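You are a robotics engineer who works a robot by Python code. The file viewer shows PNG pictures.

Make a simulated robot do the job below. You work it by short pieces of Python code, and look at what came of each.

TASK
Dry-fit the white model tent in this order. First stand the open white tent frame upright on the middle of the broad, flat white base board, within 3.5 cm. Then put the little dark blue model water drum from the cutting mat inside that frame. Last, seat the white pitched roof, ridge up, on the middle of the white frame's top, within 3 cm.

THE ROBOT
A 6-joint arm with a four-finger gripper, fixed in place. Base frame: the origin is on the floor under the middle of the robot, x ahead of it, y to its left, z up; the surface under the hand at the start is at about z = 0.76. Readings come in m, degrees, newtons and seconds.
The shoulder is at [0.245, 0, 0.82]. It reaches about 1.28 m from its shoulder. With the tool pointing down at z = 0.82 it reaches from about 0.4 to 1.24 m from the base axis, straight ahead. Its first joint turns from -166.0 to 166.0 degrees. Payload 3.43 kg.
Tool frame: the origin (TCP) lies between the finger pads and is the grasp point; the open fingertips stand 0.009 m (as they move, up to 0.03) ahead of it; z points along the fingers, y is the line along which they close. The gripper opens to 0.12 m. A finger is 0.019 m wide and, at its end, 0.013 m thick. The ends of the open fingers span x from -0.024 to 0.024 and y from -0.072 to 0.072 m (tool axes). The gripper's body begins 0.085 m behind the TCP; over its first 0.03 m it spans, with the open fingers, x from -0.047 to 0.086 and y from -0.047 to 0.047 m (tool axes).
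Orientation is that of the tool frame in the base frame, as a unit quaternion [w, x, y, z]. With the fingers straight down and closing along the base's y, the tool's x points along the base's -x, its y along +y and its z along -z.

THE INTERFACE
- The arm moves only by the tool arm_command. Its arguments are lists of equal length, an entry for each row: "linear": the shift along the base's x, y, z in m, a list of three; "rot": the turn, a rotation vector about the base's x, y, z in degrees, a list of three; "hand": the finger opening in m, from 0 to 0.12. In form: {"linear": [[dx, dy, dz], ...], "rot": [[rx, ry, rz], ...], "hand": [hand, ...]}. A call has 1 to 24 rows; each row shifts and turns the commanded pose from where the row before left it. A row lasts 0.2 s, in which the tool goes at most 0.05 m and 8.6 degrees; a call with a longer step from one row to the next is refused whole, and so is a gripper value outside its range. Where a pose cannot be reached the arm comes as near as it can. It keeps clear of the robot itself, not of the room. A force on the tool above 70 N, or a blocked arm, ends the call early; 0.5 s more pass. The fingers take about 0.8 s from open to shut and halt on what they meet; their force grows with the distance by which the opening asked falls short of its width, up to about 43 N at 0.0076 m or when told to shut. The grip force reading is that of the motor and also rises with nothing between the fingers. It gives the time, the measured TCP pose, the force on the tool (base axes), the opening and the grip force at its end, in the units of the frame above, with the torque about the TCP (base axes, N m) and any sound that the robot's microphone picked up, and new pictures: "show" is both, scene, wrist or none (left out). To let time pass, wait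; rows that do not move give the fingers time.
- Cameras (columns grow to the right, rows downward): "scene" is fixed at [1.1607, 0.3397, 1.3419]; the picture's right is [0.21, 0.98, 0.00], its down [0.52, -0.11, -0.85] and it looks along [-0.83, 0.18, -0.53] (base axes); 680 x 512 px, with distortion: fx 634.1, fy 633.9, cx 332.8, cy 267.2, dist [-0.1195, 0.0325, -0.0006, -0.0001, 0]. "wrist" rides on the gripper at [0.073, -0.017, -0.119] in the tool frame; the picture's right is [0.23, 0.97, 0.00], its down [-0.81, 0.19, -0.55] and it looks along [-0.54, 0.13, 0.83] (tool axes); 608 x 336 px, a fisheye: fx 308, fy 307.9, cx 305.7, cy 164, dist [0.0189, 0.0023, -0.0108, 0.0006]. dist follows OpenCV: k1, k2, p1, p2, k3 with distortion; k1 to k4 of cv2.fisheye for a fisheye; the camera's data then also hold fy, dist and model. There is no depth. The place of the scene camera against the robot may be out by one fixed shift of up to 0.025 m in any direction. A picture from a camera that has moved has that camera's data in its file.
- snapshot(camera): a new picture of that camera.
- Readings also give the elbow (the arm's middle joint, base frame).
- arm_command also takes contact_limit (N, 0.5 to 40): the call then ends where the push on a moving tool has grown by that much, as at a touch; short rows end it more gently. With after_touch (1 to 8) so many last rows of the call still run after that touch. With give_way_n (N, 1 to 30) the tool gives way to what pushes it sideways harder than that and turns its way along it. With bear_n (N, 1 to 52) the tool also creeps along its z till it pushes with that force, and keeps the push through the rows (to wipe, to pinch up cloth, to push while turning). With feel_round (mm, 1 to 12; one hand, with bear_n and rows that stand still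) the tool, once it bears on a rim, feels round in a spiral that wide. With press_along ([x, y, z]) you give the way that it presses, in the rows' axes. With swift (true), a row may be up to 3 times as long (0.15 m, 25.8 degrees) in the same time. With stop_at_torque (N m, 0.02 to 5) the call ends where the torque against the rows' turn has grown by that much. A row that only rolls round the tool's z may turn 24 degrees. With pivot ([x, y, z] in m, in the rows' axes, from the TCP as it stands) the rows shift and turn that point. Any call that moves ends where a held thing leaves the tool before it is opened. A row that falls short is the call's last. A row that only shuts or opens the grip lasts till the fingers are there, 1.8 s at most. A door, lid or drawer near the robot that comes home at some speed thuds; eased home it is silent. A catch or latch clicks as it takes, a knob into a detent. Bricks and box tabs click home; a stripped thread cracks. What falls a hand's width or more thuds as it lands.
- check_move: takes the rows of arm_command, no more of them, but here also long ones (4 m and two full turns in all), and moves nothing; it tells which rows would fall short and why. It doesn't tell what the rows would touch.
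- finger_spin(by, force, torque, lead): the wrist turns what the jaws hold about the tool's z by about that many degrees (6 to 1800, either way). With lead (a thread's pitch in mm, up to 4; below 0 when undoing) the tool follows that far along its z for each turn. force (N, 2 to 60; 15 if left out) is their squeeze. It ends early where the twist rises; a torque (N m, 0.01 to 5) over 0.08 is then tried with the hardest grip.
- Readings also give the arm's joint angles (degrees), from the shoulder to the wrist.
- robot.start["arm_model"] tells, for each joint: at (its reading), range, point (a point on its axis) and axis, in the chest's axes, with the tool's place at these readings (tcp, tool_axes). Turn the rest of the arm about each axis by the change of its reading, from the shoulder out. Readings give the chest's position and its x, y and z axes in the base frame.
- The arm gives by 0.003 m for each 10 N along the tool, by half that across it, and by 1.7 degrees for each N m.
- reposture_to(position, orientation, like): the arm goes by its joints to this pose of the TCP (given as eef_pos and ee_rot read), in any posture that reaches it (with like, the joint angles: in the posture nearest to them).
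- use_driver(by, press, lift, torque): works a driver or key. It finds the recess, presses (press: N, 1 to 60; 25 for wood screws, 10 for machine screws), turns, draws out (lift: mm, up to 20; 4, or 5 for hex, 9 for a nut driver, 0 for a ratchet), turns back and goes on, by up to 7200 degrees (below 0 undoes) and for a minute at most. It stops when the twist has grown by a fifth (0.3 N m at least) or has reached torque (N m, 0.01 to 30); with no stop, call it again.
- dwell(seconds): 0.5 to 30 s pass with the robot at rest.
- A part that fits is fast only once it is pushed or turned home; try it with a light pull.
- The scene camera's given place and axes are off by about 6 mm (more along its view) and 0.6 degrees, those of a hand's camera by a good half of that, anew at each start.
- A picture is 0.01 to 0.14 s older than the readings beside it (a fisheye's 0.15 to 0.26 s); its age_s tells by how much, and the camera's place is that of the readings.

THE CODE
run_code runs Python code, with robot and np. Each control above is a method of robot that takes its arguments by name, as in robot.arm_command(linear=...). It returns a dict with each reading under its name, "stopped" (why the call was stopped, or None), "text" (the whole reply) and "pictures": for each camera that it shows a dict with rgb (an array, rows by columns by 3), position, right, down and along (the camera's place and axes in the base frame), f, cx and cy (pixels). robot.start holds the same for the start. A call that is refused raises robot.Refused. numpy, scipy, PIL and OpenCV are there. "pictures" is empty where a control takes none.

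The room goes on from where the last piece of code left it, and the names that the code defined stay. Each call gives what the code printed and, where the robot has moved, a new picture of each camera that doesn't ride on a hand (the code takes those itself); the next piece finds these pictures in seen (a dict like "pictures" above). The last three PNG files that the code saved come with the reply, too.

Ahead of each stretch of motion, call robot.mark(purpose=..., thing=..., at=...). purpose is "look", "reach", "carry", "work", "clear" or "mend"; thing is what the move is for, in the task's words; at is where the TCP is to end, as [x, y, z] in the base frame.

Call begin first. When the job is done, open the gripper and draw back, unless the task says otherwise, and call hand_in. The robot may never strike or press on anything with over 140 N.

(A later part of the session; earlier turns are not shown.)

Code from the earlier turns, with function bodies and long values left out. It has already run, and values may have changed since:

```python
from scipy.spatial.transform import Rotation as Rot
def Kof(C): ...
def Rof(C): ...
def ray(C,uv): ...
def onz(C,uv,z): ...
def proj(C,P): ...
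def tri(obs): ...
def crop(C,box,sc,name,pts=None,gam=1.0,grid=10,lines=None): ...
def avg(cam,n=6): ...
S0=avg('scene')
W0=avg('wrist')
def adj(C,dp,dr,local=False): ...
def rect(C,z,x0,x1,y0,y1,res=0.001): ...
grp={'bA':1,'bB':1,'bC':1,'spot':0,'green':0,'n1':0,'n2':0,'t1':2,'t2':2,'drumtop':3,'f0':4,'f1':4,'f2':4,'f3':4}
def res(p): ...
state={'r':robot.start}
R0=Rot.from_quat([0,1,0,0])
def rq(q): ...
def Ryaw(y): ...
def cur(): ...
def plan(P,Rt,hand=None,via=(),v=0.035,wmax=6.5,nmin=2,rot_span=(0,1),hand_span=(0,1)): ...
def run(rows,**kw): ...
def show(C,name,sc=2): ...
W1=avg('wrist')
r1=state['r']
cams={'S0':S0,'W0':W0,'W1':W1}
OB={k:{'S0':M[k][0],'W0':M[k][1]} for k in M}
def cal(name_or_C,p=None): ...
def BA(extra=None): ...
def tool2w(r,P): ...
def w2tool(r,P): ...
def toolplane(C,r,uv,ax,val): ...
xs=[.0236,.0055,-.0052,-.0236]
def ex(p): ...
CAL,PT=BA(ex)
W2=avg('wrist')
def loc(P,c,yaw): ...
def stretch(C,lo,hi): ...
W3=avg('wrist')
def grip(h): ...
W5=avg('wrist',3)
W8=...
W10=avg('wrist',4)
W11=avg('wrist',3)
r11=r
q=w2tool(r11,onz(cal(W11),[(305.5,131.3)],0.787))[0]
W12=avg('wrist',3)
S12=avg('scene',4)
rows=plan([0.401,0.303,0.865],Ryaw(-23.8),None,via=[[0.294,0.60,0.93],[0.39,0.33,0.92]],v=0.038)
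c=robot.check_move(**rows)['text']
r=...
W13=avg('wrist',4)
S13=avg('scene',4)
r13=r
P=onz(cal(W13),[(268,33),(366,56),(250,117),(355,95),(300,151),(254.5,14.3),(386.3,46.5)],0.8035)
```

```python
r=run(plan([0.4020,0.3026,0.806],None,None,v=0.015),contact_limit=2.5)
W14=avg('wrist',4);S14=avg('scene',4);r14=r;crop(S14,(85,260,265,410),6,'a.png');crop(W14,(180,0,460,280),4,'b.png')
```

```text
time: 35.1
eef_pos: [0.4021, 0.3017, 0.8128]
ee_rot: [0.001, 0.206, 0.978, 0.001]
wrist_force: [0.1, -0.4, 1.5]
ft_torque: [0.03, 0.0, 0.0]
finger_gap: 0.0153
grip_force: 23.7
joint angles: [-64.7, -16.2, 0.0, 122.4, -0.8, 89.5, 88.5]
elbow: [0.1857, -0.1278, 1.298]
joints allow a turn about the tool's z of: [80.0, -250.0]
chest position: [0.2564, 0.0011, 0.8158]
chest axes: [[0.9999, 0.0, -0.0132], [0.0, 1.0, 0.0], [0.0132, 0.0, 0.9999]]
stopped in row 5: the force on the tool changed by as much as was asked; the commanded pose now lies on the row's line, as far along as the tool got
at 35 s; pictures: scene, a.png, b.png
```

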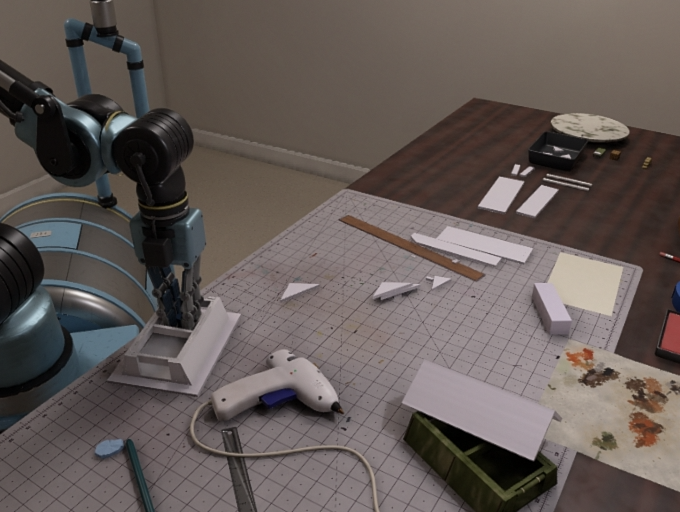

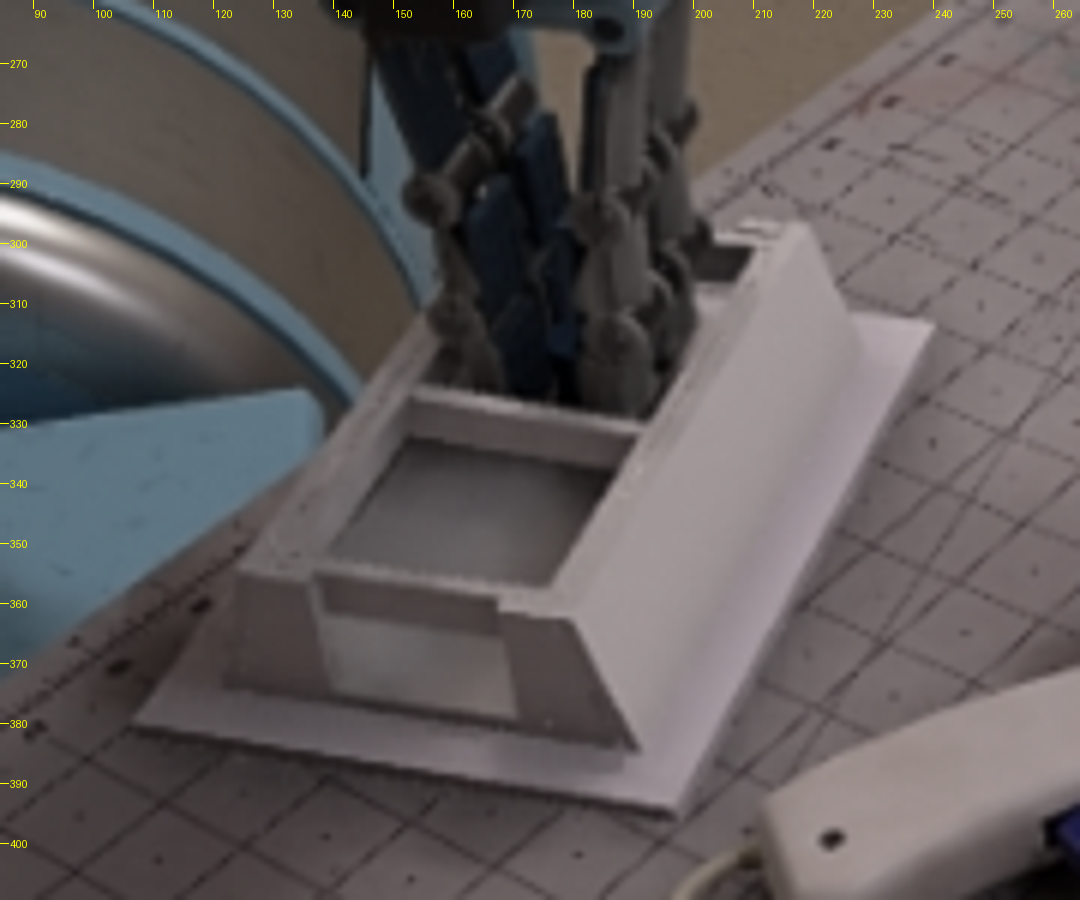

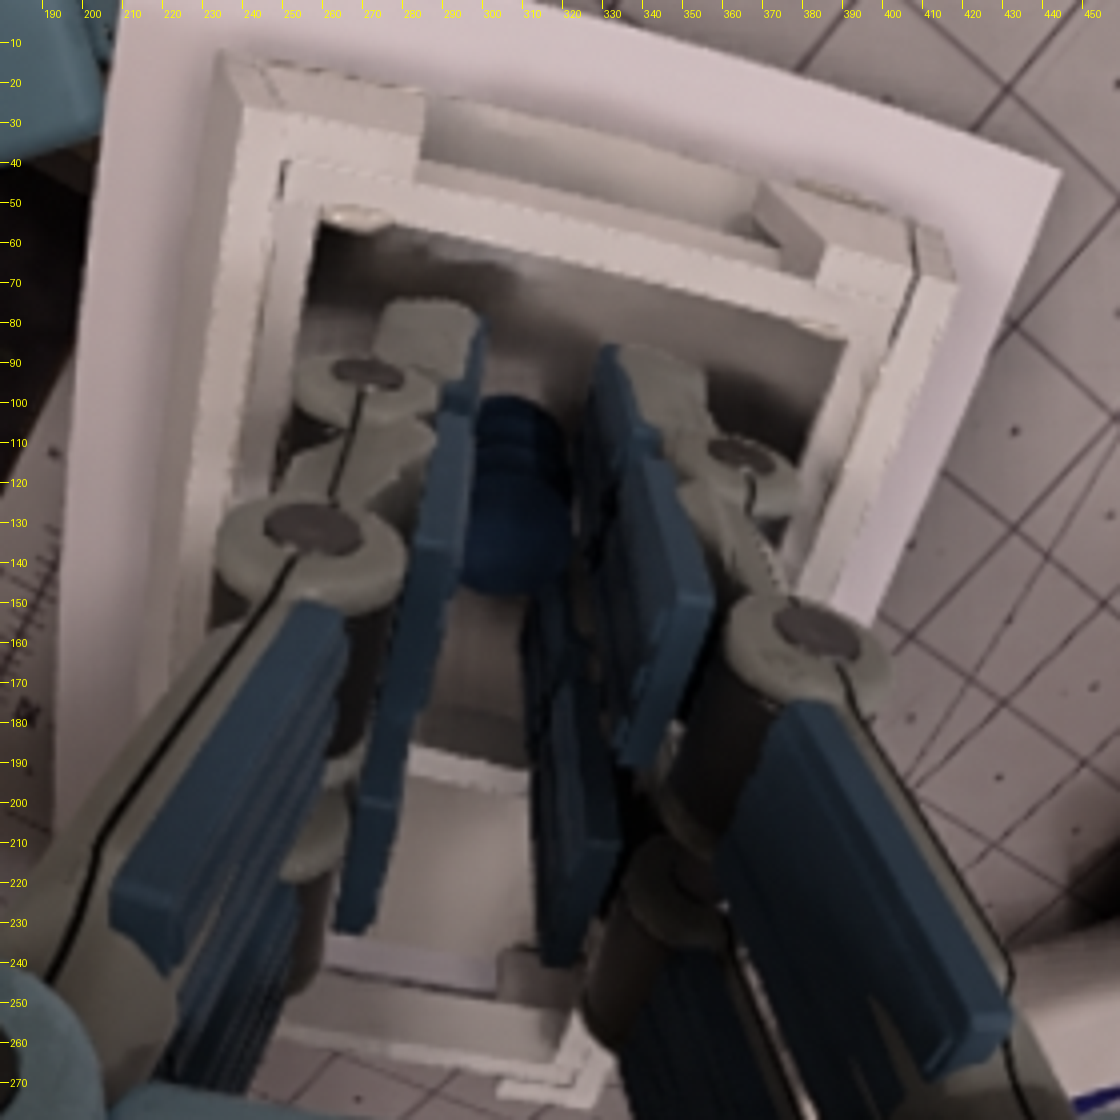

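```python
robot.mark(purpose='clear',thing='dark blue model water drum',at=[0.402,0.302,0.86])
r=grip(0.024)
if r['stopped'] is None and r['grip_force']<3:
    r=run(dict(linear=[[0,0,z] for z in (0.003,0.005,0.007,0.009,0.012,0.012)],rot=[[0,0,0]]*6,hand=[0.024]*6))
W15=avg('wrist',6);S15=avg('scene',6);r15=r;crop(S15,(85,240,265,410),6,'a.png',gam=0.8);show(W15,'w.png')
RO={'Ln':[(S0,(401.5,402)),(W13,(536.7,259.3)),(W2,(12,197)),(W8,(567.3,266.3))],
'Rgn':[(S0,(423.5,358.6)),(W13,(580.7,252.7)),(W2,(21.2,227))],
'Rn':[(W13,(586.7,207.5)),(W2,(98.5,184)),(W0,(516.3,186.5))],
'Rgf':[(S0,(554,410.3)),(W13,(595.3,290.3))],
'Lf':[(S0,(533.3,460.3)),(W13,(561.5,293.7))],
'Rf':[(S0,(561.5,418.3)),(W13,(601.5,254)),(W1,(202.3,241.5))],
'gb0':[(S0,(402.8,439)),(W13,(517.6,247.7)),(W2,(37,181.3))]}
RP={}
for k,v in RO.items():
    RP[k],e=tri([(cal(c),u) for c,u in v]);print(k,RP[k],e)
G=onz(cal(S0),[(412,413),(505,500.5),(556.5,466.5),(463,451),(467,455)],0.7992);print(G)
```

```text
time: 35.6
eef_pos: [0.4018, 0.3019, 0.813]
ee_rot: [0.001, 0.206, 0.978, 0.001]
wrist_force: [-0.3, 0.2, 0.2]
mean force: [0.18, -0.1, 0.26]
ft_torque: [0.02, -0.01, 0.02]
finger_gap: 0.0241
grip_force: 0.0
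joint angles: [-64.7, -16.3, 0.0, 122.4, -0.8, 89.5, 88.6]
elbow: [0.1857, -0.1278, 1.298]
joints allow a turn about the tool's z of: [80.0, -250.0]
chest position: [0.2564, 0.0011, 0.8158]
chest axes: [[0.9999, 0.0, -0.0132], [0.0, 1.0, 0.0], [0.0132, 0.0, 0.9999]]
time: 37.2
eef_pos: [0.4015, 0.3007, 0.8608]
ee_rot: [0.001, 0.206, 0.978, 0.001]
wrist_force: [0.5, -0.2, -0.4]
ft_torque: [0.04, 0.0, 0.0]
finger_gap: 0.0241
grip_force: 0.1
joint angles: [-64.7, -20.1, 0.0, 113.8, -0.7, 89.5, 88.5]
elbow: [0.1718, -0.1546, 1.288]
joints allow a turn about the tool's z of: [80.0, -250.0]
chest position: [0.2564, 0.0011, 0.8158]
chest axes: [[0.9999, 0.0, -0.0132], [0.0, 1.0, 0.0], [0.0132, 0.0, 0.9999]]
Ln [0.6467 0.5516 0.8016] [array([0.4, 1.6]), array([ 0.9, -0.9]), array([-1.5, -1.9]), array([0.7, 1.3])]
Rgn [0.6128 0.5891 0.8345] [array([0.8, 0.8]), array([ 0.7, -0.2]), array([-2. , -1.2])]
Rn [0.5895 0.6224 0.7895] [array([ 0.3, -0.3]), array([-0. , -1.1]), array([-0.1,  0.6])]
Rgf [0.7382 0.693  0.8442] [array([-0.1,  0.2]), array([0.2, 0. ])]
Lf [0.7727 0.6555 0.8115] [array([-0.9,  1.2]), array([0.9, 0.1])]
Rf [0.7142 0.727  0.7991] [array([0.5, 0.3]), array([0.5, 0.1]), array([-0.5, -0.7])]
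gb0 [0.6682 0.5489 0.7624] [array([0.6, 1. ]), array([ 0.8, -0.4]), array([-1.7, -0.7])]
[[0.662  0.5591 0.7992]
 [0.8032 0.6113 0.7992]
 [0.7769 0.6849 0.7992]
 [0.7308 0.5949 0.7992]
 [0.7372 0.597  0.7992]]
at 37 s; pictures: scene, a.png, w.png
```

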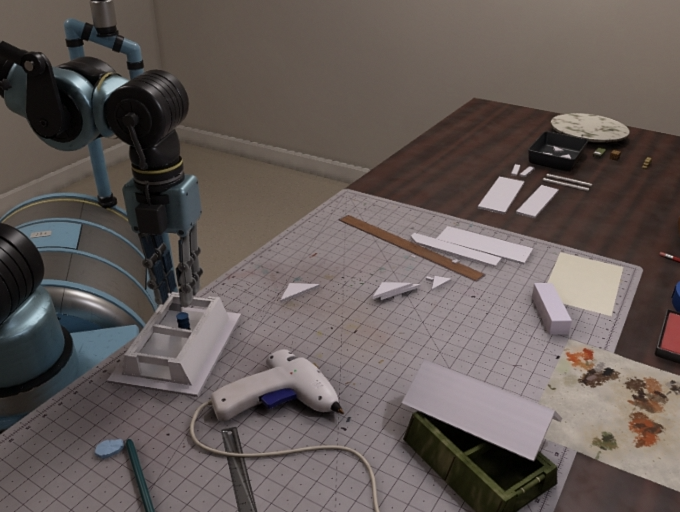

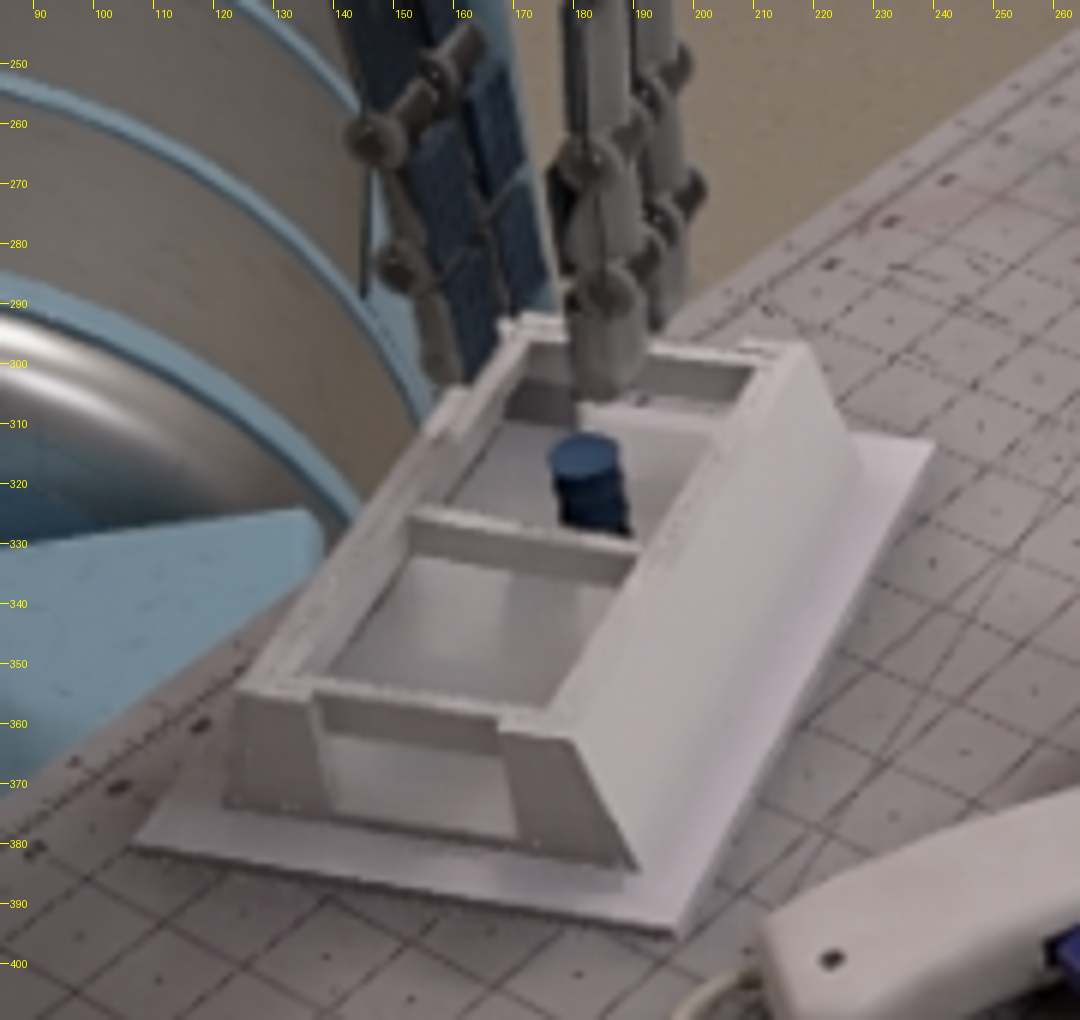

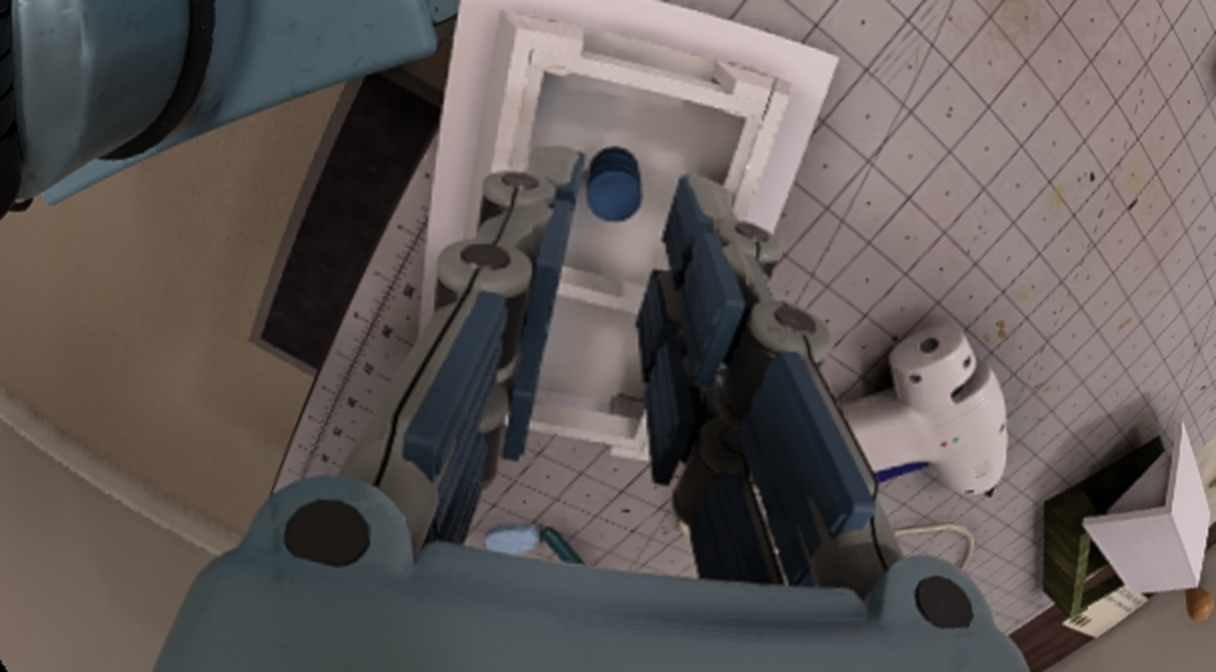

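```python
def roofpose(RP):
    ex=(RP['Lf']+RP['Rf']+RP['Rgf']-RP['Ln']-RP['Rn']-RP['Rgn'])/3;L=np.linalg.norm(ex);ex/=L
    ey=(RP['Rn']+RP['Rf']-RP['Ln']-RP['Lf'])/2;Wd=np.linalg.norm(ey);ey-=ex*(ex@ey);ey/=np.linalg.norm(ey)
    c=(RP['Rn']+RP['Rf']+RP['Ln']+RP['Lf'])/4;R=Rot.from_matrix(np.c_[ex,ey,np.cross(ex,ey)])
    print(L,Wd,c,R.as_euler('ZYX',degrees=True),R.inv().apply((RP['Rgn']+RP['Rgf'])/2-c));return c,R
rc,rR=roofpose(RP)
Tg=rc+rR.apply([0.018,0,0.0135]);Tp=rc+rR.apply([0.018,0,0.075]);print(Tg,Tp)
robot.mark(purpose='reach',thing='white pitched roof',at=Tg.tolist())
rows=plan(Tp,rR*R0,None,via=[[0.42,0.32,0.94],rc+rR.apply([0.01,-0.01,0.17])],v=0.042,rot_span=(0.05,0.9))
rows['hand']=[0.024]*2+[0.12]*(len(rows['hand'])-2)
c=robot.check_move(**rows)['text'];print(c,len(rows['hand']))
if 'every row' in c: r=run(rows)
W16=avg('wrist',5);S16=avg('scene',6);r16=r;show(W16,'w.png');crop(S16,(385,280,590,512),5,'a.png',gam=0.7)
```

```text
0.16325685605094692 0.09253217875000373 [0.6808 0.6391 0.8004] [39.7179 -3.4201 -7.6239] [-0.0005 -0.0003  0.0393]
[0.6928 0.6515 0.8148] [0.6848 0.6554 0.8757]
every row is in reach 16
time: 40.8
eef_pos: [0.6865, 0.6568, 0.8765]
ee_rot: [0.053, -0.337, 0.939, -0.052]
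wrist_force: [0.5, 0.2, -0.1]
ft_torque: [0.01, 0.02, -0.01]
finger_gap: 0.1198
grip_force: 0.0
joint angles: [-59.6, 30.6, 0.0, 106.2, -9.1, 88.8, 20.3]
elbow: [0.3732, 0.2202, 1.2498]
joints allow a turn about the tool's z of: [150.0, -190.0]
chest position: [0.2565, 0.0011, 0.8157]
chest axes: [[0.9999, 0.0, -0.0133], [0.0, 1.0, -0.0001], [0.0133, 0.0001, 0.9999]]
at 41 s; pictures: scene, w.png, a.png
```

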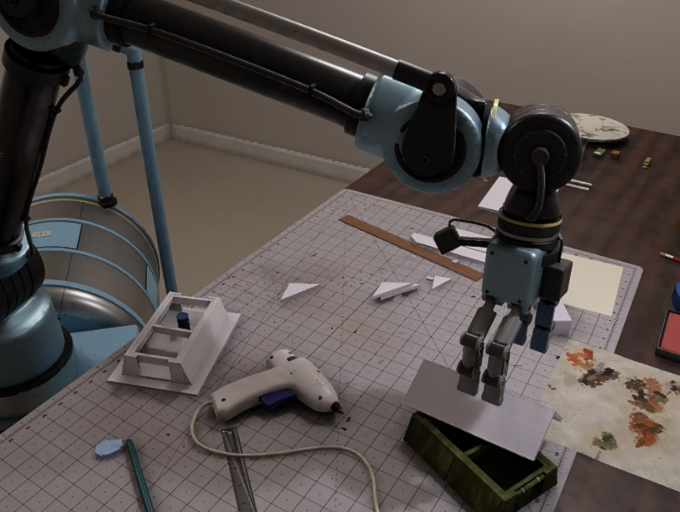

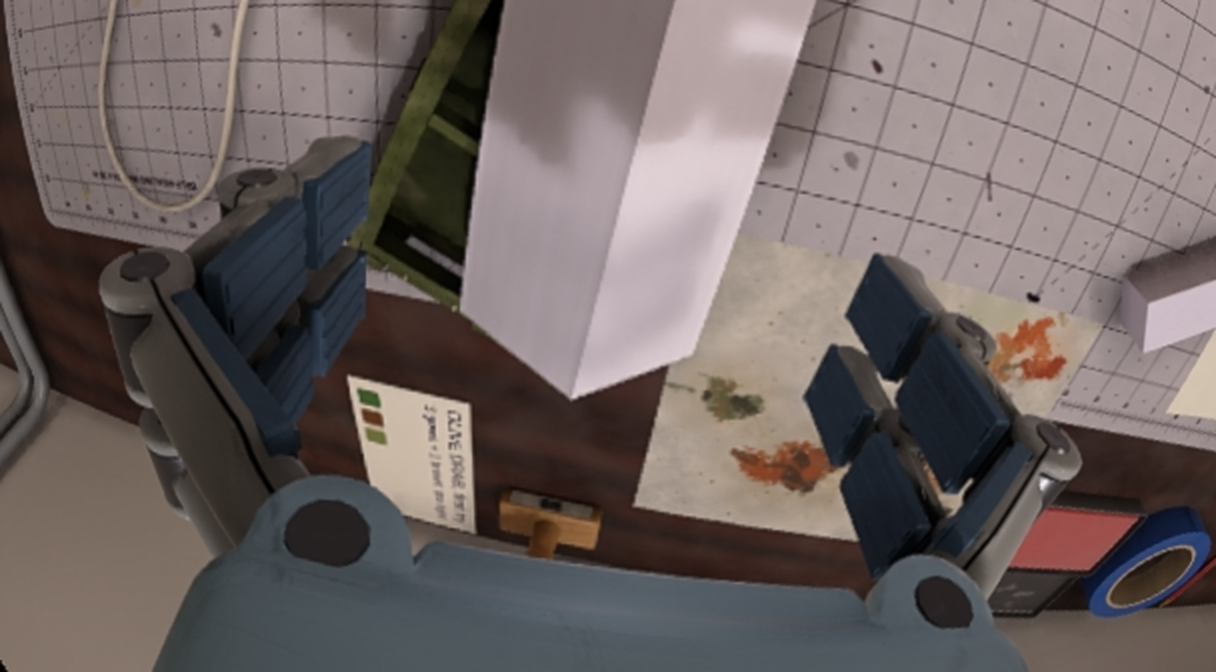

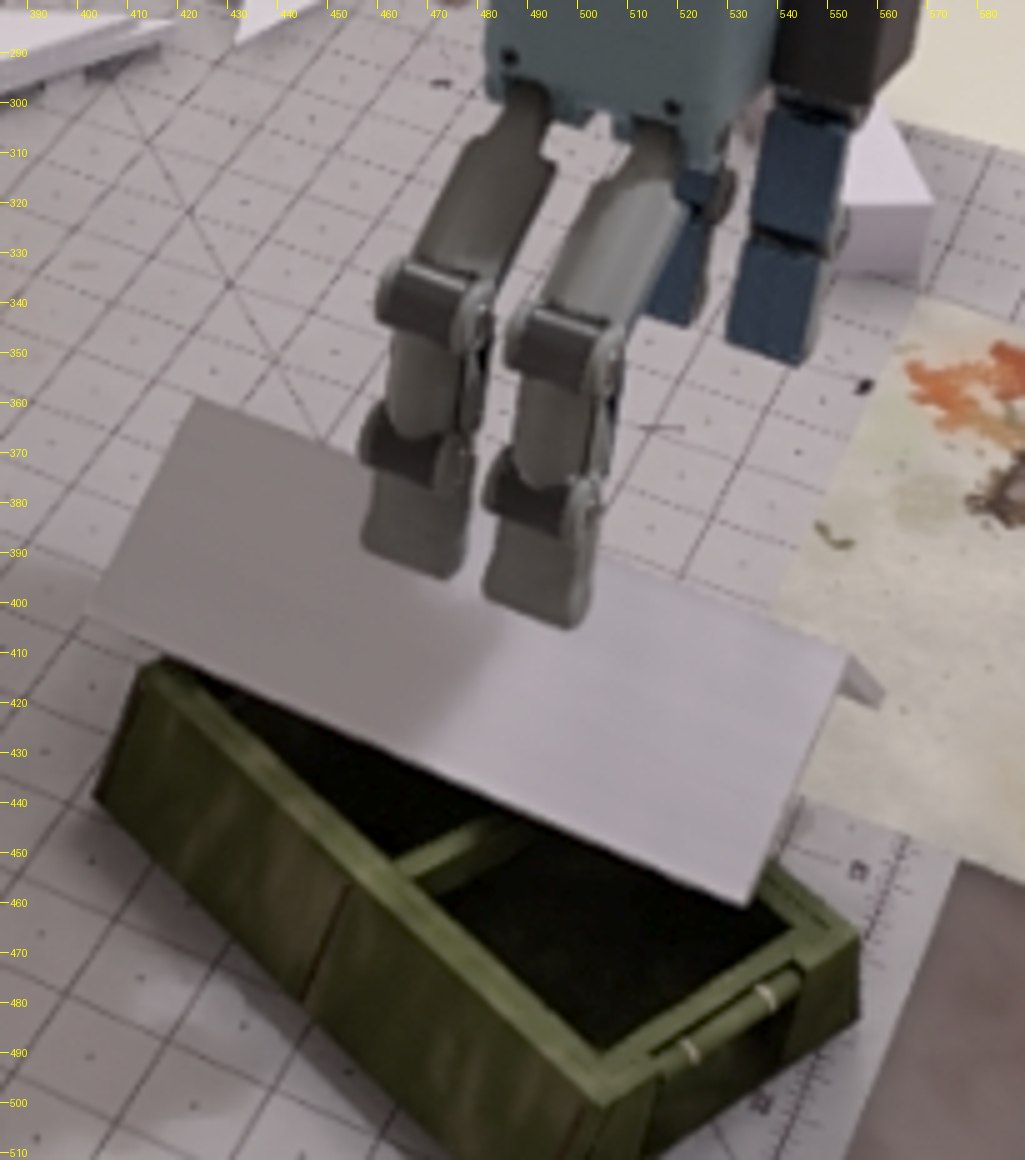

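```python
def seg(C,a,b,n=12): return proj(C,np.linspace(a,b,n))
E=[('Ln','Lf'),('Rn','Rf'),('Rgn','Rgf'),('Lf','Rgf'),('Rf','Rgf')]
crop(W16,(165,0,425,215),5,'a.png',gam=0.7,lines=[seg(cal(W16),RP[a],RP[b]) for a,b in E])
crop(S16,(470,320,570,410),10,'b.png',gam=0.7,pts=proj(cal(S16),tool2w(r16,[[x,0.06,0.009] for x in xs]+[[x,-0.072,0.009] for x in xs])))
crop(W5,(160,50,240,190),7,'c.png',gam=0.6)
```

```text
at 41 s; pictures: a.png, b.png, c.png
```

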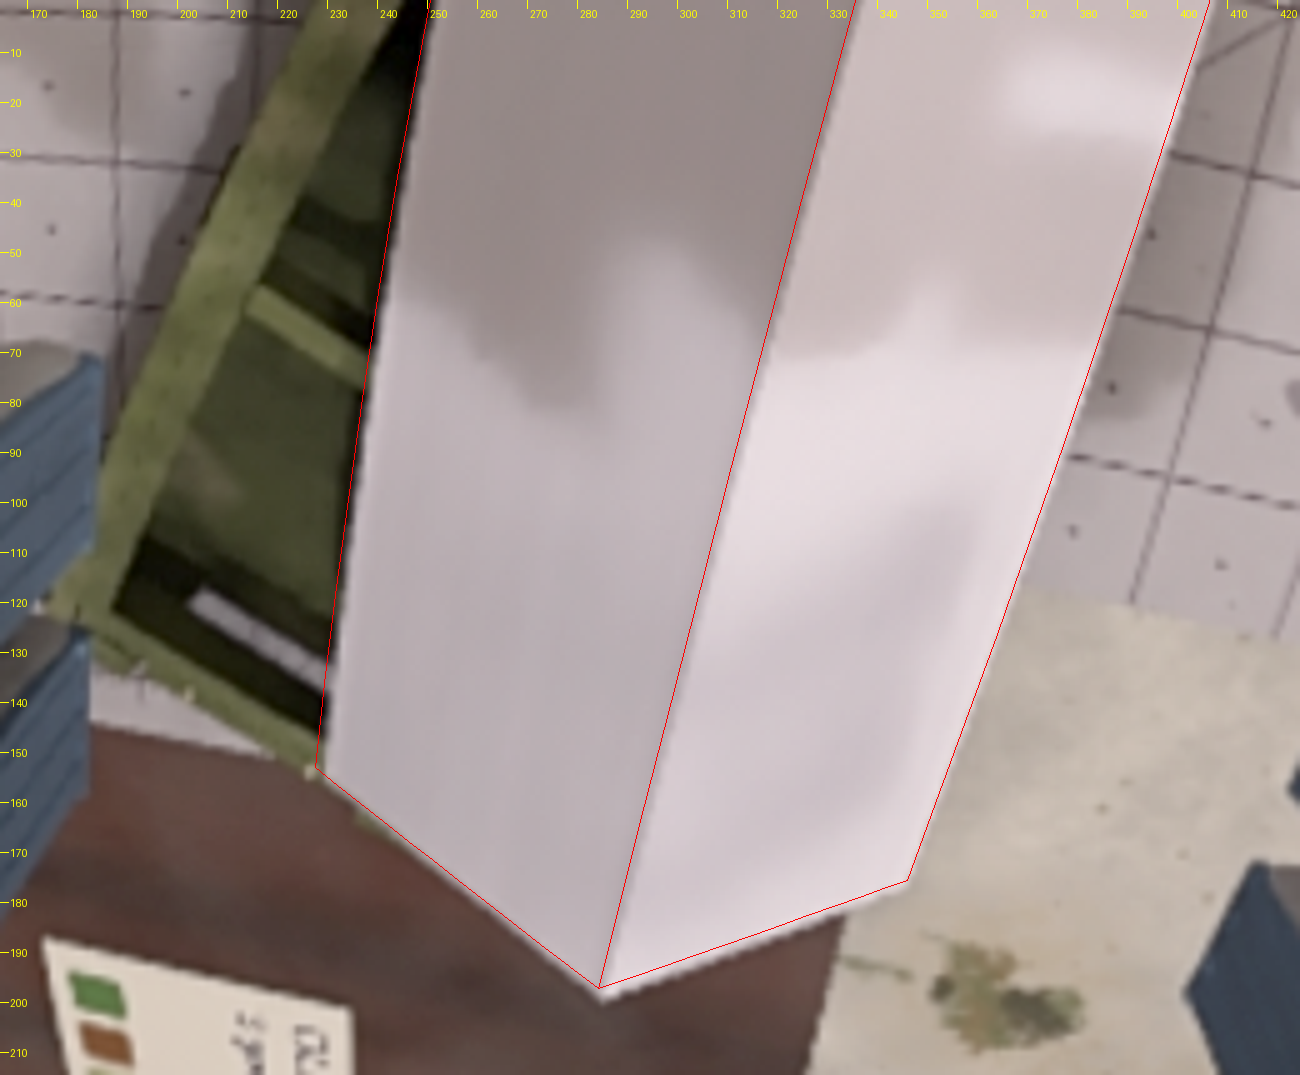

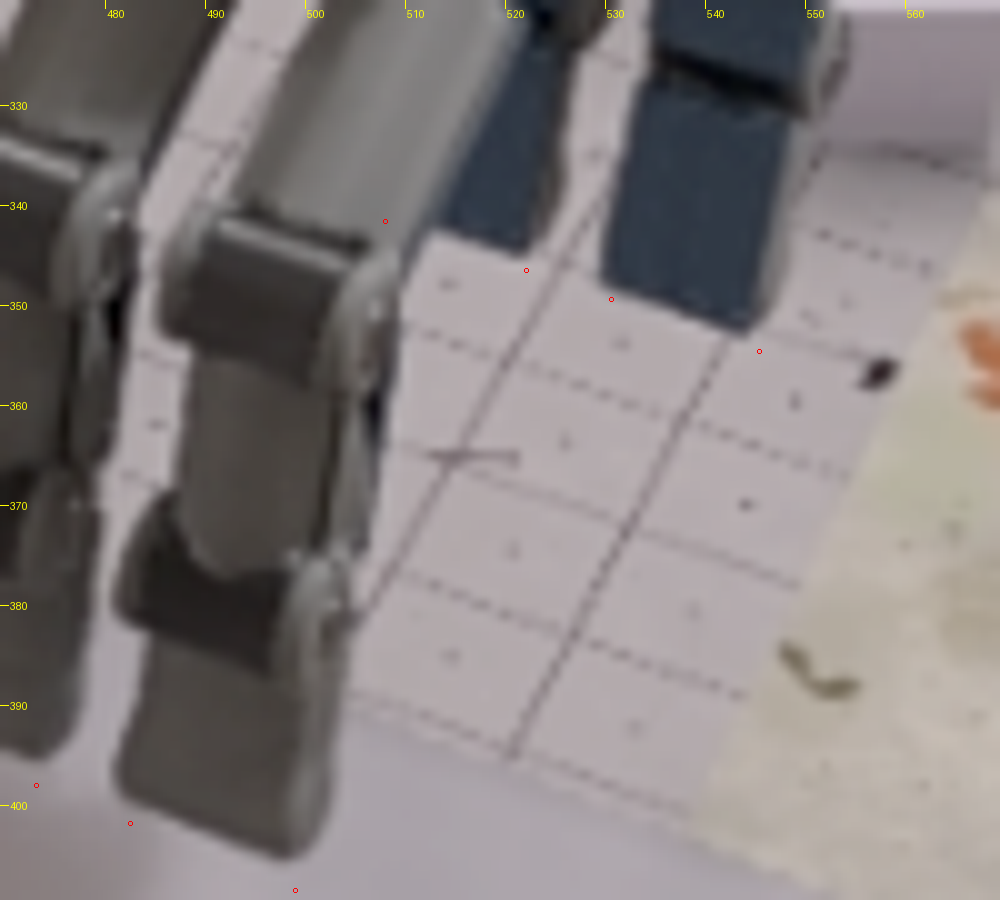

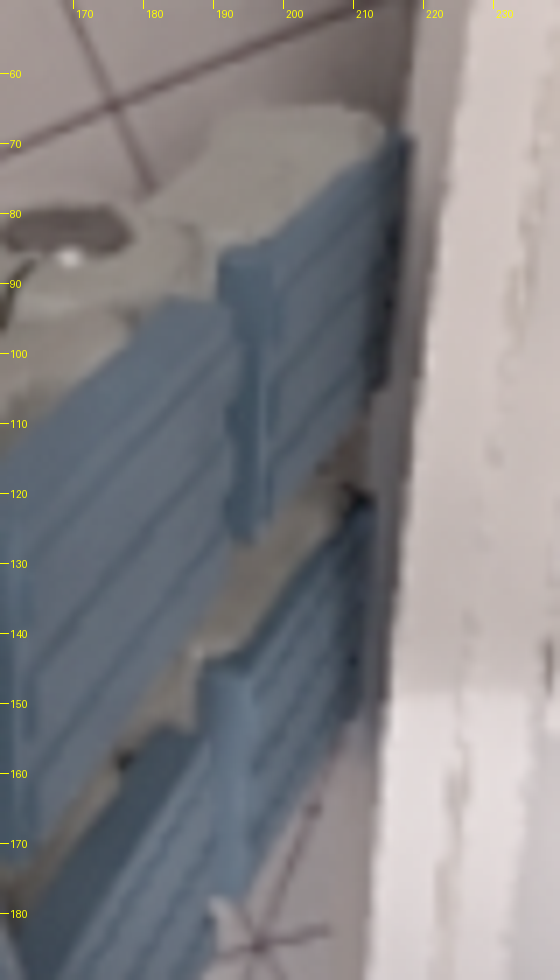

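```python
CALold=CAL.copy()
cams.update(W2=W2,W8=W8,W10=W10,W13=W13,W16=W16,W3=W3)
nm={id(v):k for k,v in cams.items()}
for k,v in RO.items(): OB[k]={nm[id(c)]:u for c,u in v}
grp['gb0']=0
OB['Lf']['W16']=(229.4,155.6);OB['Rgf']['W16']=(285.3,200);OB['Rf']['W16']=(346.6,177)
OB['blk']['W16']=(516.3,148.3);OB['blk']['W3']=(368.3,222);OB['blk']['W2']=(340.5,258.8);OB['s2']['W16']=(438.5,32.7)
OB['green']['W10']=(303,128.8);OB['drumtop']['W10']=(306.8,95.5);OB['bC']['W13']=(412,28)
OB['g1']={'S0':(505,500.5),'W16':(173.5,122.5),'W13':(531.5,305.5)};grp['g1']=4
OB['gi']={'S0':(504.5,490),'W16':(186.5,121.5)};grp['gi']=4
OB['gc']={'S0':(463,451),'W16':(216.3,56)};grp['gc']=4
def ex2(p):
    a=ex(p);zt=state['zt']-0.0031
    b=(proj(cal(S16,p),tool2w(r16,[[x,0.06,zt] for x in xs[1:]]))-[(521.7,345),(529.5,348),(544.2,353.2)]).ravel()/0.6
    return np.r_[a,b]
g=r1['finger_gap']/2
CAL,PT=BA(ex2);print(ex2(CAL),state['zt'])
for k in list(RO)+['g1','gi','gc','blk']: print(k,PT[k],[np.round(proj(cal(n),PT[k])[0]-uv,1).tolist() for n,uv in OB[k].items()])
rc,rR=roofpose(PT)
print({k:w2tool(r16,PT[k]) for k in RO})
print('bar',rR.inv().apply(onz(cal(W16),[(216.3,56),(213.5,63),(238.5,71),(237.5,77.5),(243,3),(186.5,121.5)],CAL[16])-rc))
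print('tip at 95',toolplane(cal(W16),r16,[(218.5,69),(215,104.5),(213,121.5),(211,151.5)],1,-0.0474))
print('tip at 120',toolplane(cal(W16),r16,[(184.8,71.5),(182,127),(182.3,158.5),(415.5,172),(401.3,198)],0,np.array([.0236,-.0052,-.0236,-.0052,-.0236])))
```

```text
68.68987730290621
[ 0.0022  0.0141 -0.0067 -0.0068 -0.0033 -0.0081 -0.0001  0.0006  0.0032
 -0.01   -0.0024  0.0006  0.7604  0.765   0.7658  0.7851  0.797 ]
[0.0011 0.0011 0.0023 0.0013 0.0019 0.0011 0.0003 0.001  0.0015 0.0017
 0.0009 0.0007 0.0018 0.0019 0.0019 0.0019 0.0018]
[ 1.4821  0.2567  1.0052 -0.2718  1.3387  1.7152  1.3353  0.555  -0.1059
  0.2518 -0.2433  0.3058 -0.9859  0.6634 -0.8891  1.1404 -1.4691 -0.7701
 -1.9936  0.1963 -0.6472  0.1999 -1.4759 -0.7047  0.8249 -1.1976  0.9875
 -0.0998  0.8627  0.0603  0.7208] 0.013649854905089793
Ln [0.648  0.552  0.8006] [[0.2, 0.7], [0.5, -0.4], [-0.2, -0.2], [0.1, 2.0]]
Rgn [0.6136 0.5894 0.8331] [[0.3, 0.0], [0.0, 0.1], [-0.1, -0.1]]
Rn [0.5896 0.6221 0.789 ] [[0.1, 0.2], [0.1, -0.2], [-0.0, 0.4]]
Rgf [0.7398 0.695  0.8425] [[0.7, -0.4], [-0.1, -0.2], [-0.2, -0.2]]
Lf [0.7741 0.6577 0.81  ] [[-0.1, 0.1], [1.0, -0.3], [-0.2, 0.0]]
Rf [0.7152 0.7279 0.7978] [[0.4, -0.6], [0.2, 0.2], [0.4, -0.7], [-0.6, -0.2]]
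gb0 [0.6695 0.5491 0.7606] [[0.2, 0.6], [0.2, -0.5], [-0.2, -0.1]]
g1 [0.8048 0.6111 0.7969] [[-1.3, -0.1], [-0.2, 1.1], [0.3, -0.7]]
gi [0.7928 0.6174 0.7969] [[-0.2, -0.0], [-0.0, 0.2]]
gc [0.7328 0.5958 0.797 ] [[0.0, 0.1], [0.0, -0.0]]
blk [0.5767 0.8083 0.7608] [[0.6, 0.1], [-0.4, 0.6], [-0.0, 1.6], [0.0, -0.2], [-0.8, -0.5], [0.8, -0.5]]
0.16471322792700704 0.09221509873704642 [0.6817 0.6399 0.7994] [40.0026 -3.2049 -7.4098] [-0.0002 -0.      0.0388]
{'Ln': array([ 0.1013, -0.0462,  0.0763]), 'Rgn': array([ 0.1018, -0.0002,  0.0373]), 'Rn': array([0.1022, 0.0458, 0.0756]), 'Rgf': array([-0.0631,  0.0005,  0.0384]), 'Lf': array([-0.0635, -0.0454,  0.0775]), 'Rf': array([-0.0623,  0.0471,  0.0772]), 'gb0': array([ 0.0893, -0.0566,  0.119 ])}
bar [[ 0.0106 -0.0657 -0.0116]
 [ 0.0162 -0.0673 -0.0121]
 [ 0.0182 -0.0484 -0.0097]
 [ 0.0231 -0.0485 -0.01  ]
 [-0.0291 -0.0521 -0.0075]
 [ 0.0702 -0.0871 -0.0177]]
tip at 95 [[ 0.0231 -0.0474  0.0206]
 [ 0.0041 -0.0474  0.0214]
 [-0.0051 -0.0474  0.0204]
 [-0.0241 -0.0474  0.0212]]
tip at 120 [[ 0.0236 -0.06    0.0086]
 [-0.0052 -0.0604  0.0096]
 [-0.0236 -0.06    0.0092]
 [-0.0052  0.061   0.0106]
 [-0.0236  0.0605  0.0104]]
at 41 s; pictures: none, as the robot has not moved
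```

```python
Tg=tool2w(r16,[0,0.0003,0.0626]);print(Tg)
r=run(plan(Tg,None,None,v=0.012))
W17=avg('wrist',5);S17=avg('scene',6);r17=r
crop(W17,(130,0,480,290),3,'a.png',gam=0.7,lines=[seg(cal(W17),PT[a],PT[b]) for a,b in E])
crop(S17,(385,330,590,512),5,'b.png',gam=0.6)
print({k:w2tool(r17,PT[k]) for k in RO})
```

```text
[0.6947 0.6532 0.8145]
time: 42.6
eef_pos: [0.6932, 0.6532, 0.8144]
ee_rot: [0.053, -0.337, 0.939, -0.052]
wrist_force: [-0.2, 0.5, -0.1]
ft_torque: [-0.01, 0.03, 0.01]
finger_gap: 0.1198
grip_force: 0.0
joint angles: [-59.0, 33.2, 0.0, 113.1, -9.1, 88.6, 19.6]
elbow: [0.385, 0.2332, 1.2371]
joints allow a turn about the tool's z of: [150.0, -190.0]
chest position: [0.2565, 0.0012, 0.8157]
chest axes: [[0.9999, 0.0, -0.0133], [0.0, 1.0, -0.0001], [0.0133, 0.0001, 0.9999]]
{'Ln': array([ 0.1002, -0.0475,  0.0138]), 'Rgn': array([ 0.1006, -0.0016, -0.0252]), 'Rn': array([0.101 , 0.0445, 0.0131]), 'Rgf': array([-0.0642, -0.0008, -0.0241]), 'Lf': array([-0.0646, -0.0467,  0.0149]), 'Rf': array([-0.0635,  0.0458,  0.0147]), 'gb0': array([ 0.0881, -0.0579,  0.0565])}
at 43 s; pictures: scene, a.png, b.png
```

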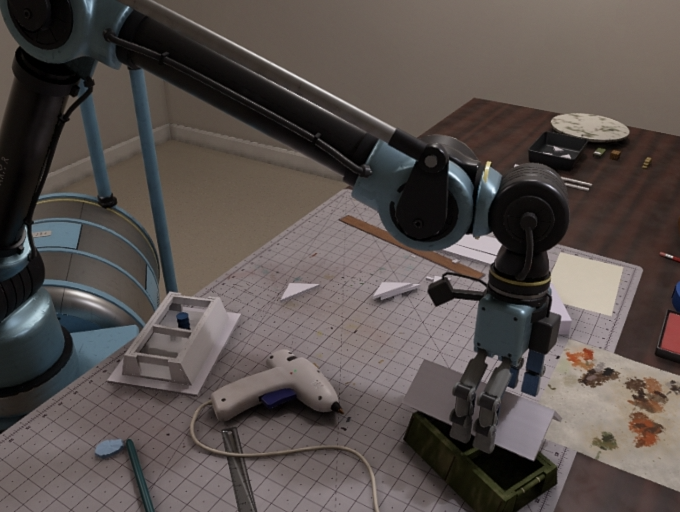

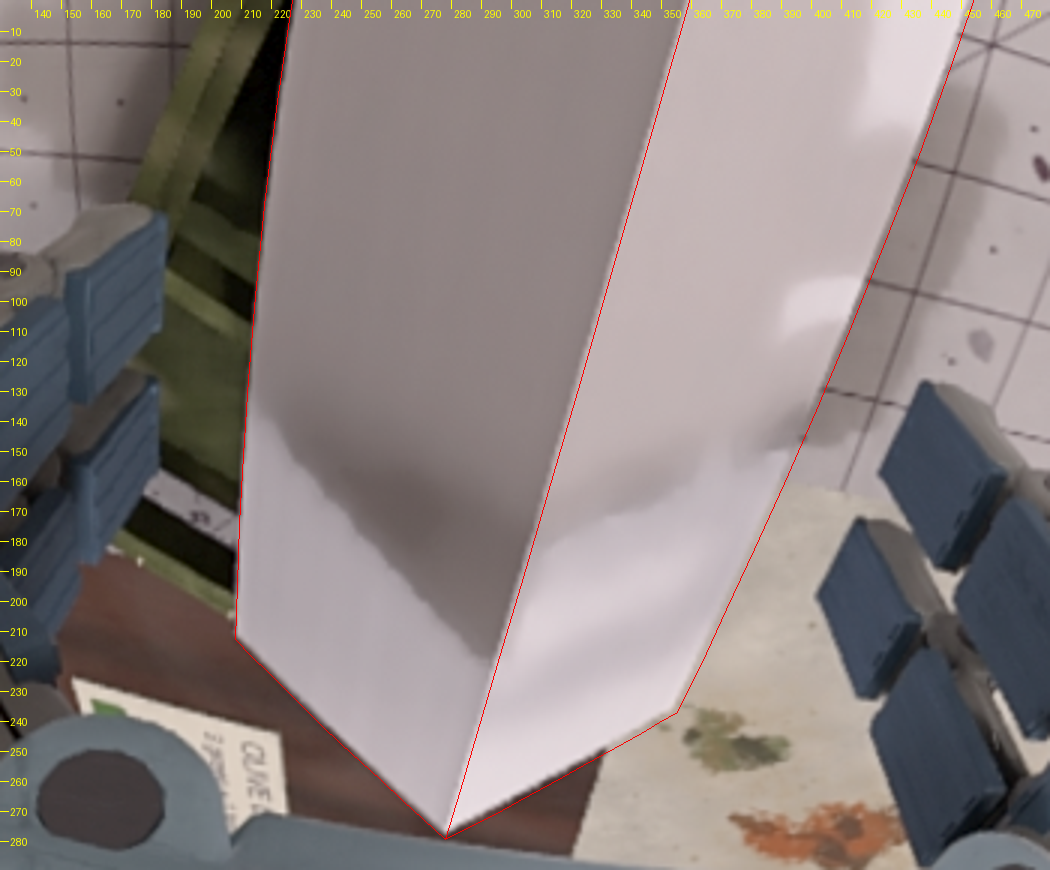

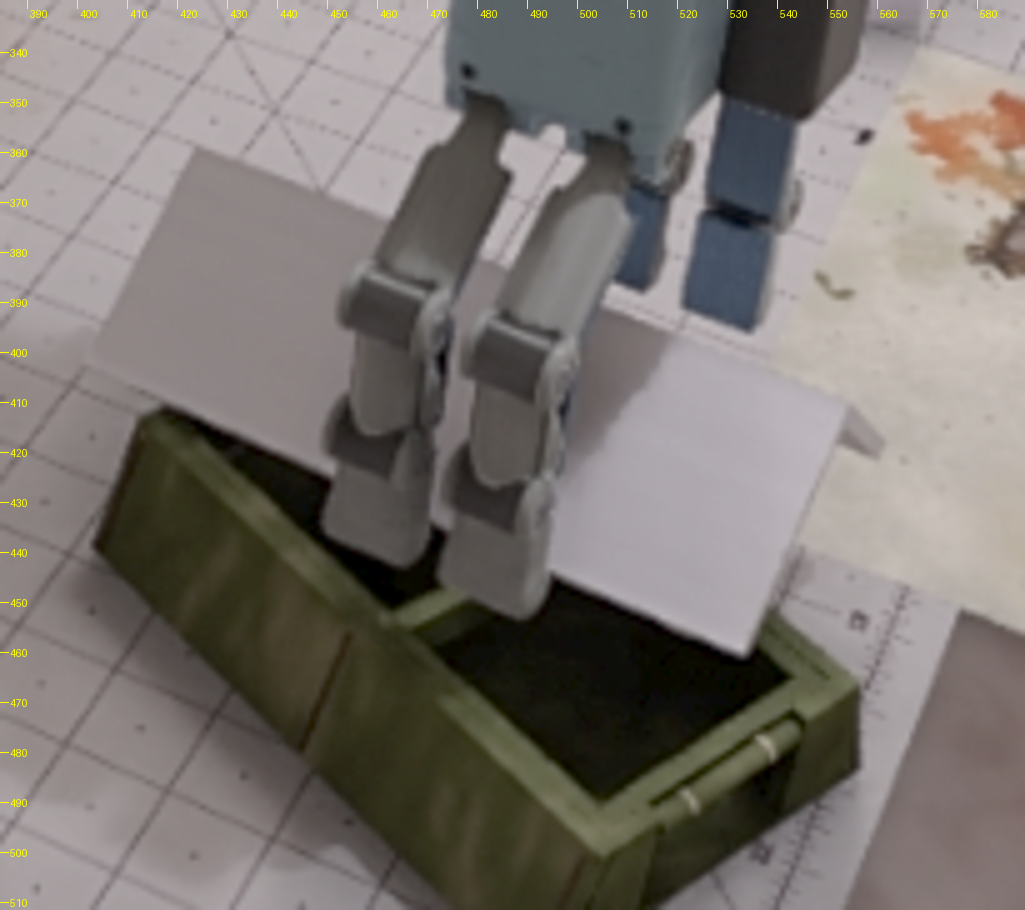

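```python
r=run(dict(linear=[[0.0003,-0.0004,-0.0004]],rot=[[0,0,0]],hand=[0.098]))
W18=avg('wrist',5);S18=avg('scene',6);r18=r
crop(W18,(130,0,480,290),3,'a.png',gam=0.7,lines=[seg(cal(W18),PT[a],PT[b]) for a,b in E])
crop(S18,(385,330,590,512),5,'b.png',gam=0.6)
print({k:w2tool(r18,PT[k]) for k in RO})
```

```text
time: 43.1
eef_pos: [0.6945, 0.653, 0.8132]
ee_rot: [0.053, -0.337, 0.939, -0.052]
wrist_force: [0.3, 0.3, 0.9]
ft_torque: [0.0, -0.01, 0.02]
finger_gap: 0.0982
grip_force: 0.0
joint angles: [-58.9, 33.3, 0.0, 113.2, -9.0, 88.6, 19.5]
elbow: [0.3852, 0.2333, 1.2364]
joints allow a turn about the tool's z of: [150.0, -190.0]
chest position: [0.2565, 0.0012, 0.8157]
chest axes: [[0.9999, 0.0, -0.0134], [0.0, 1.0, -0.0001], [0.0134, 0.0001, 0.9999]]
{'Ln': array([ 0.1009, -0.0467,  0.0124]), 'Rgn': array([ 0.1014, -0.0008, -0.0266]), 'Rn': array([0.1018, 0.0453, 0.0117]), 'Rgf': array([-0.0635, -0.    , -0.0255]), 'Lf': array([-0.0638, -0.0459,  0.0136]), 'Rf': array([-0.0627,  0.0466,  0.0133]), 'gb0': array([ 0.0889, -0.0571,  0.0551])}
at 43 s; pictures: scene, a.png, b.png
```

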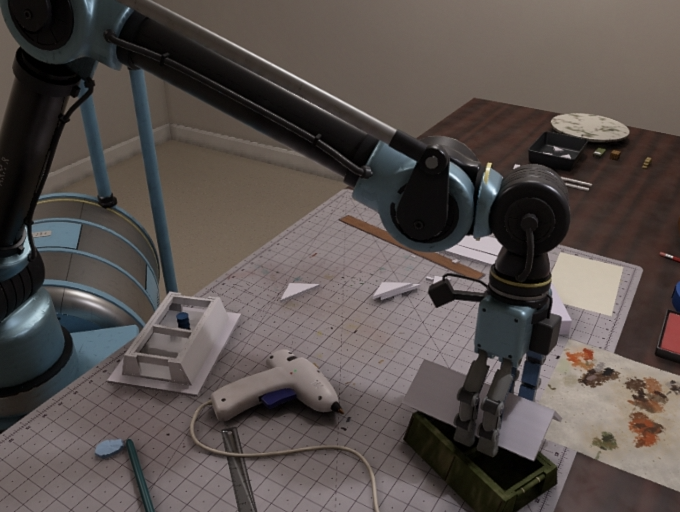

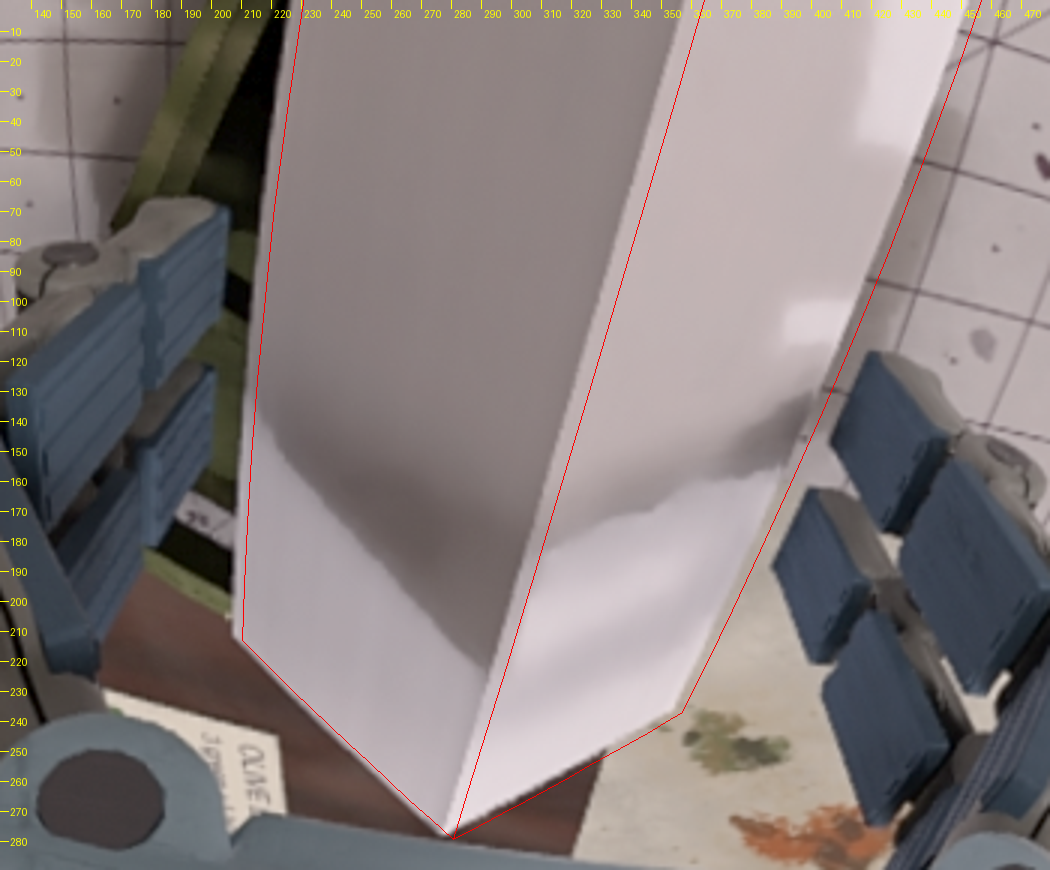

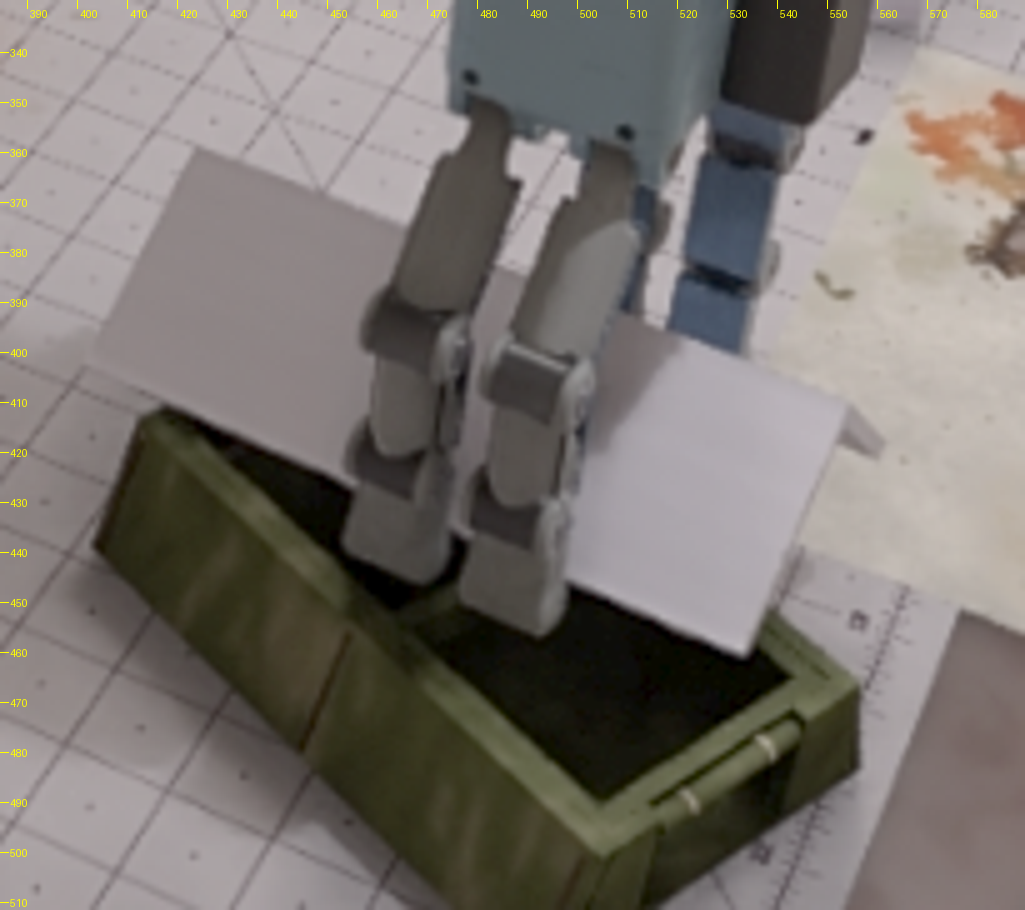

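```python
r=run(dict(linear=[[0,0,0]]*2,rot=[[0,0,0]]*2,hand=[0.0885]*2))
W19=avg('wrist',5);S19=avg('scene',6);r19=r
crop(W19,(130,0,480,290),3,'a.png',gam=0.7,lines=[seg(cal(W19),PT[a],PT[b]) for a,b in E])
crop(S19,(385,330,590,512),5,'b.png',gam=0.6)
```

```text
time: 43.9
eef_pos: [0.6944, 0.6532, 0.8137]
ee_rot: [0.051, -0.336, 0.939, -0.051]
wrist_force: [0.3, -0.5, 0.5]
mean force: [-0.16, -0.21, 0.36]
ft_torque: [0.02, 0.02, -0.02]
finger_gap: 0.0903
grip_force: 11.4
joint angles: [-58.9, 33.3, 0.0, 113.1, -8.9, 88.7, 19.5]
elbow: [0.3852, 0.2333, 1.2364]
joints allow a turn about the tool's z of: [150.0, -190.0]
chest position: [0.2565, 0.0011, 0.8157]
chest axes: [[0.9999, 0.0, -0.0133], [0.0, 1.0, -0.0001], [0.0133, 0.0001, 0.9999]]
at 44 s; pictures: scene, a.png, b.png
```

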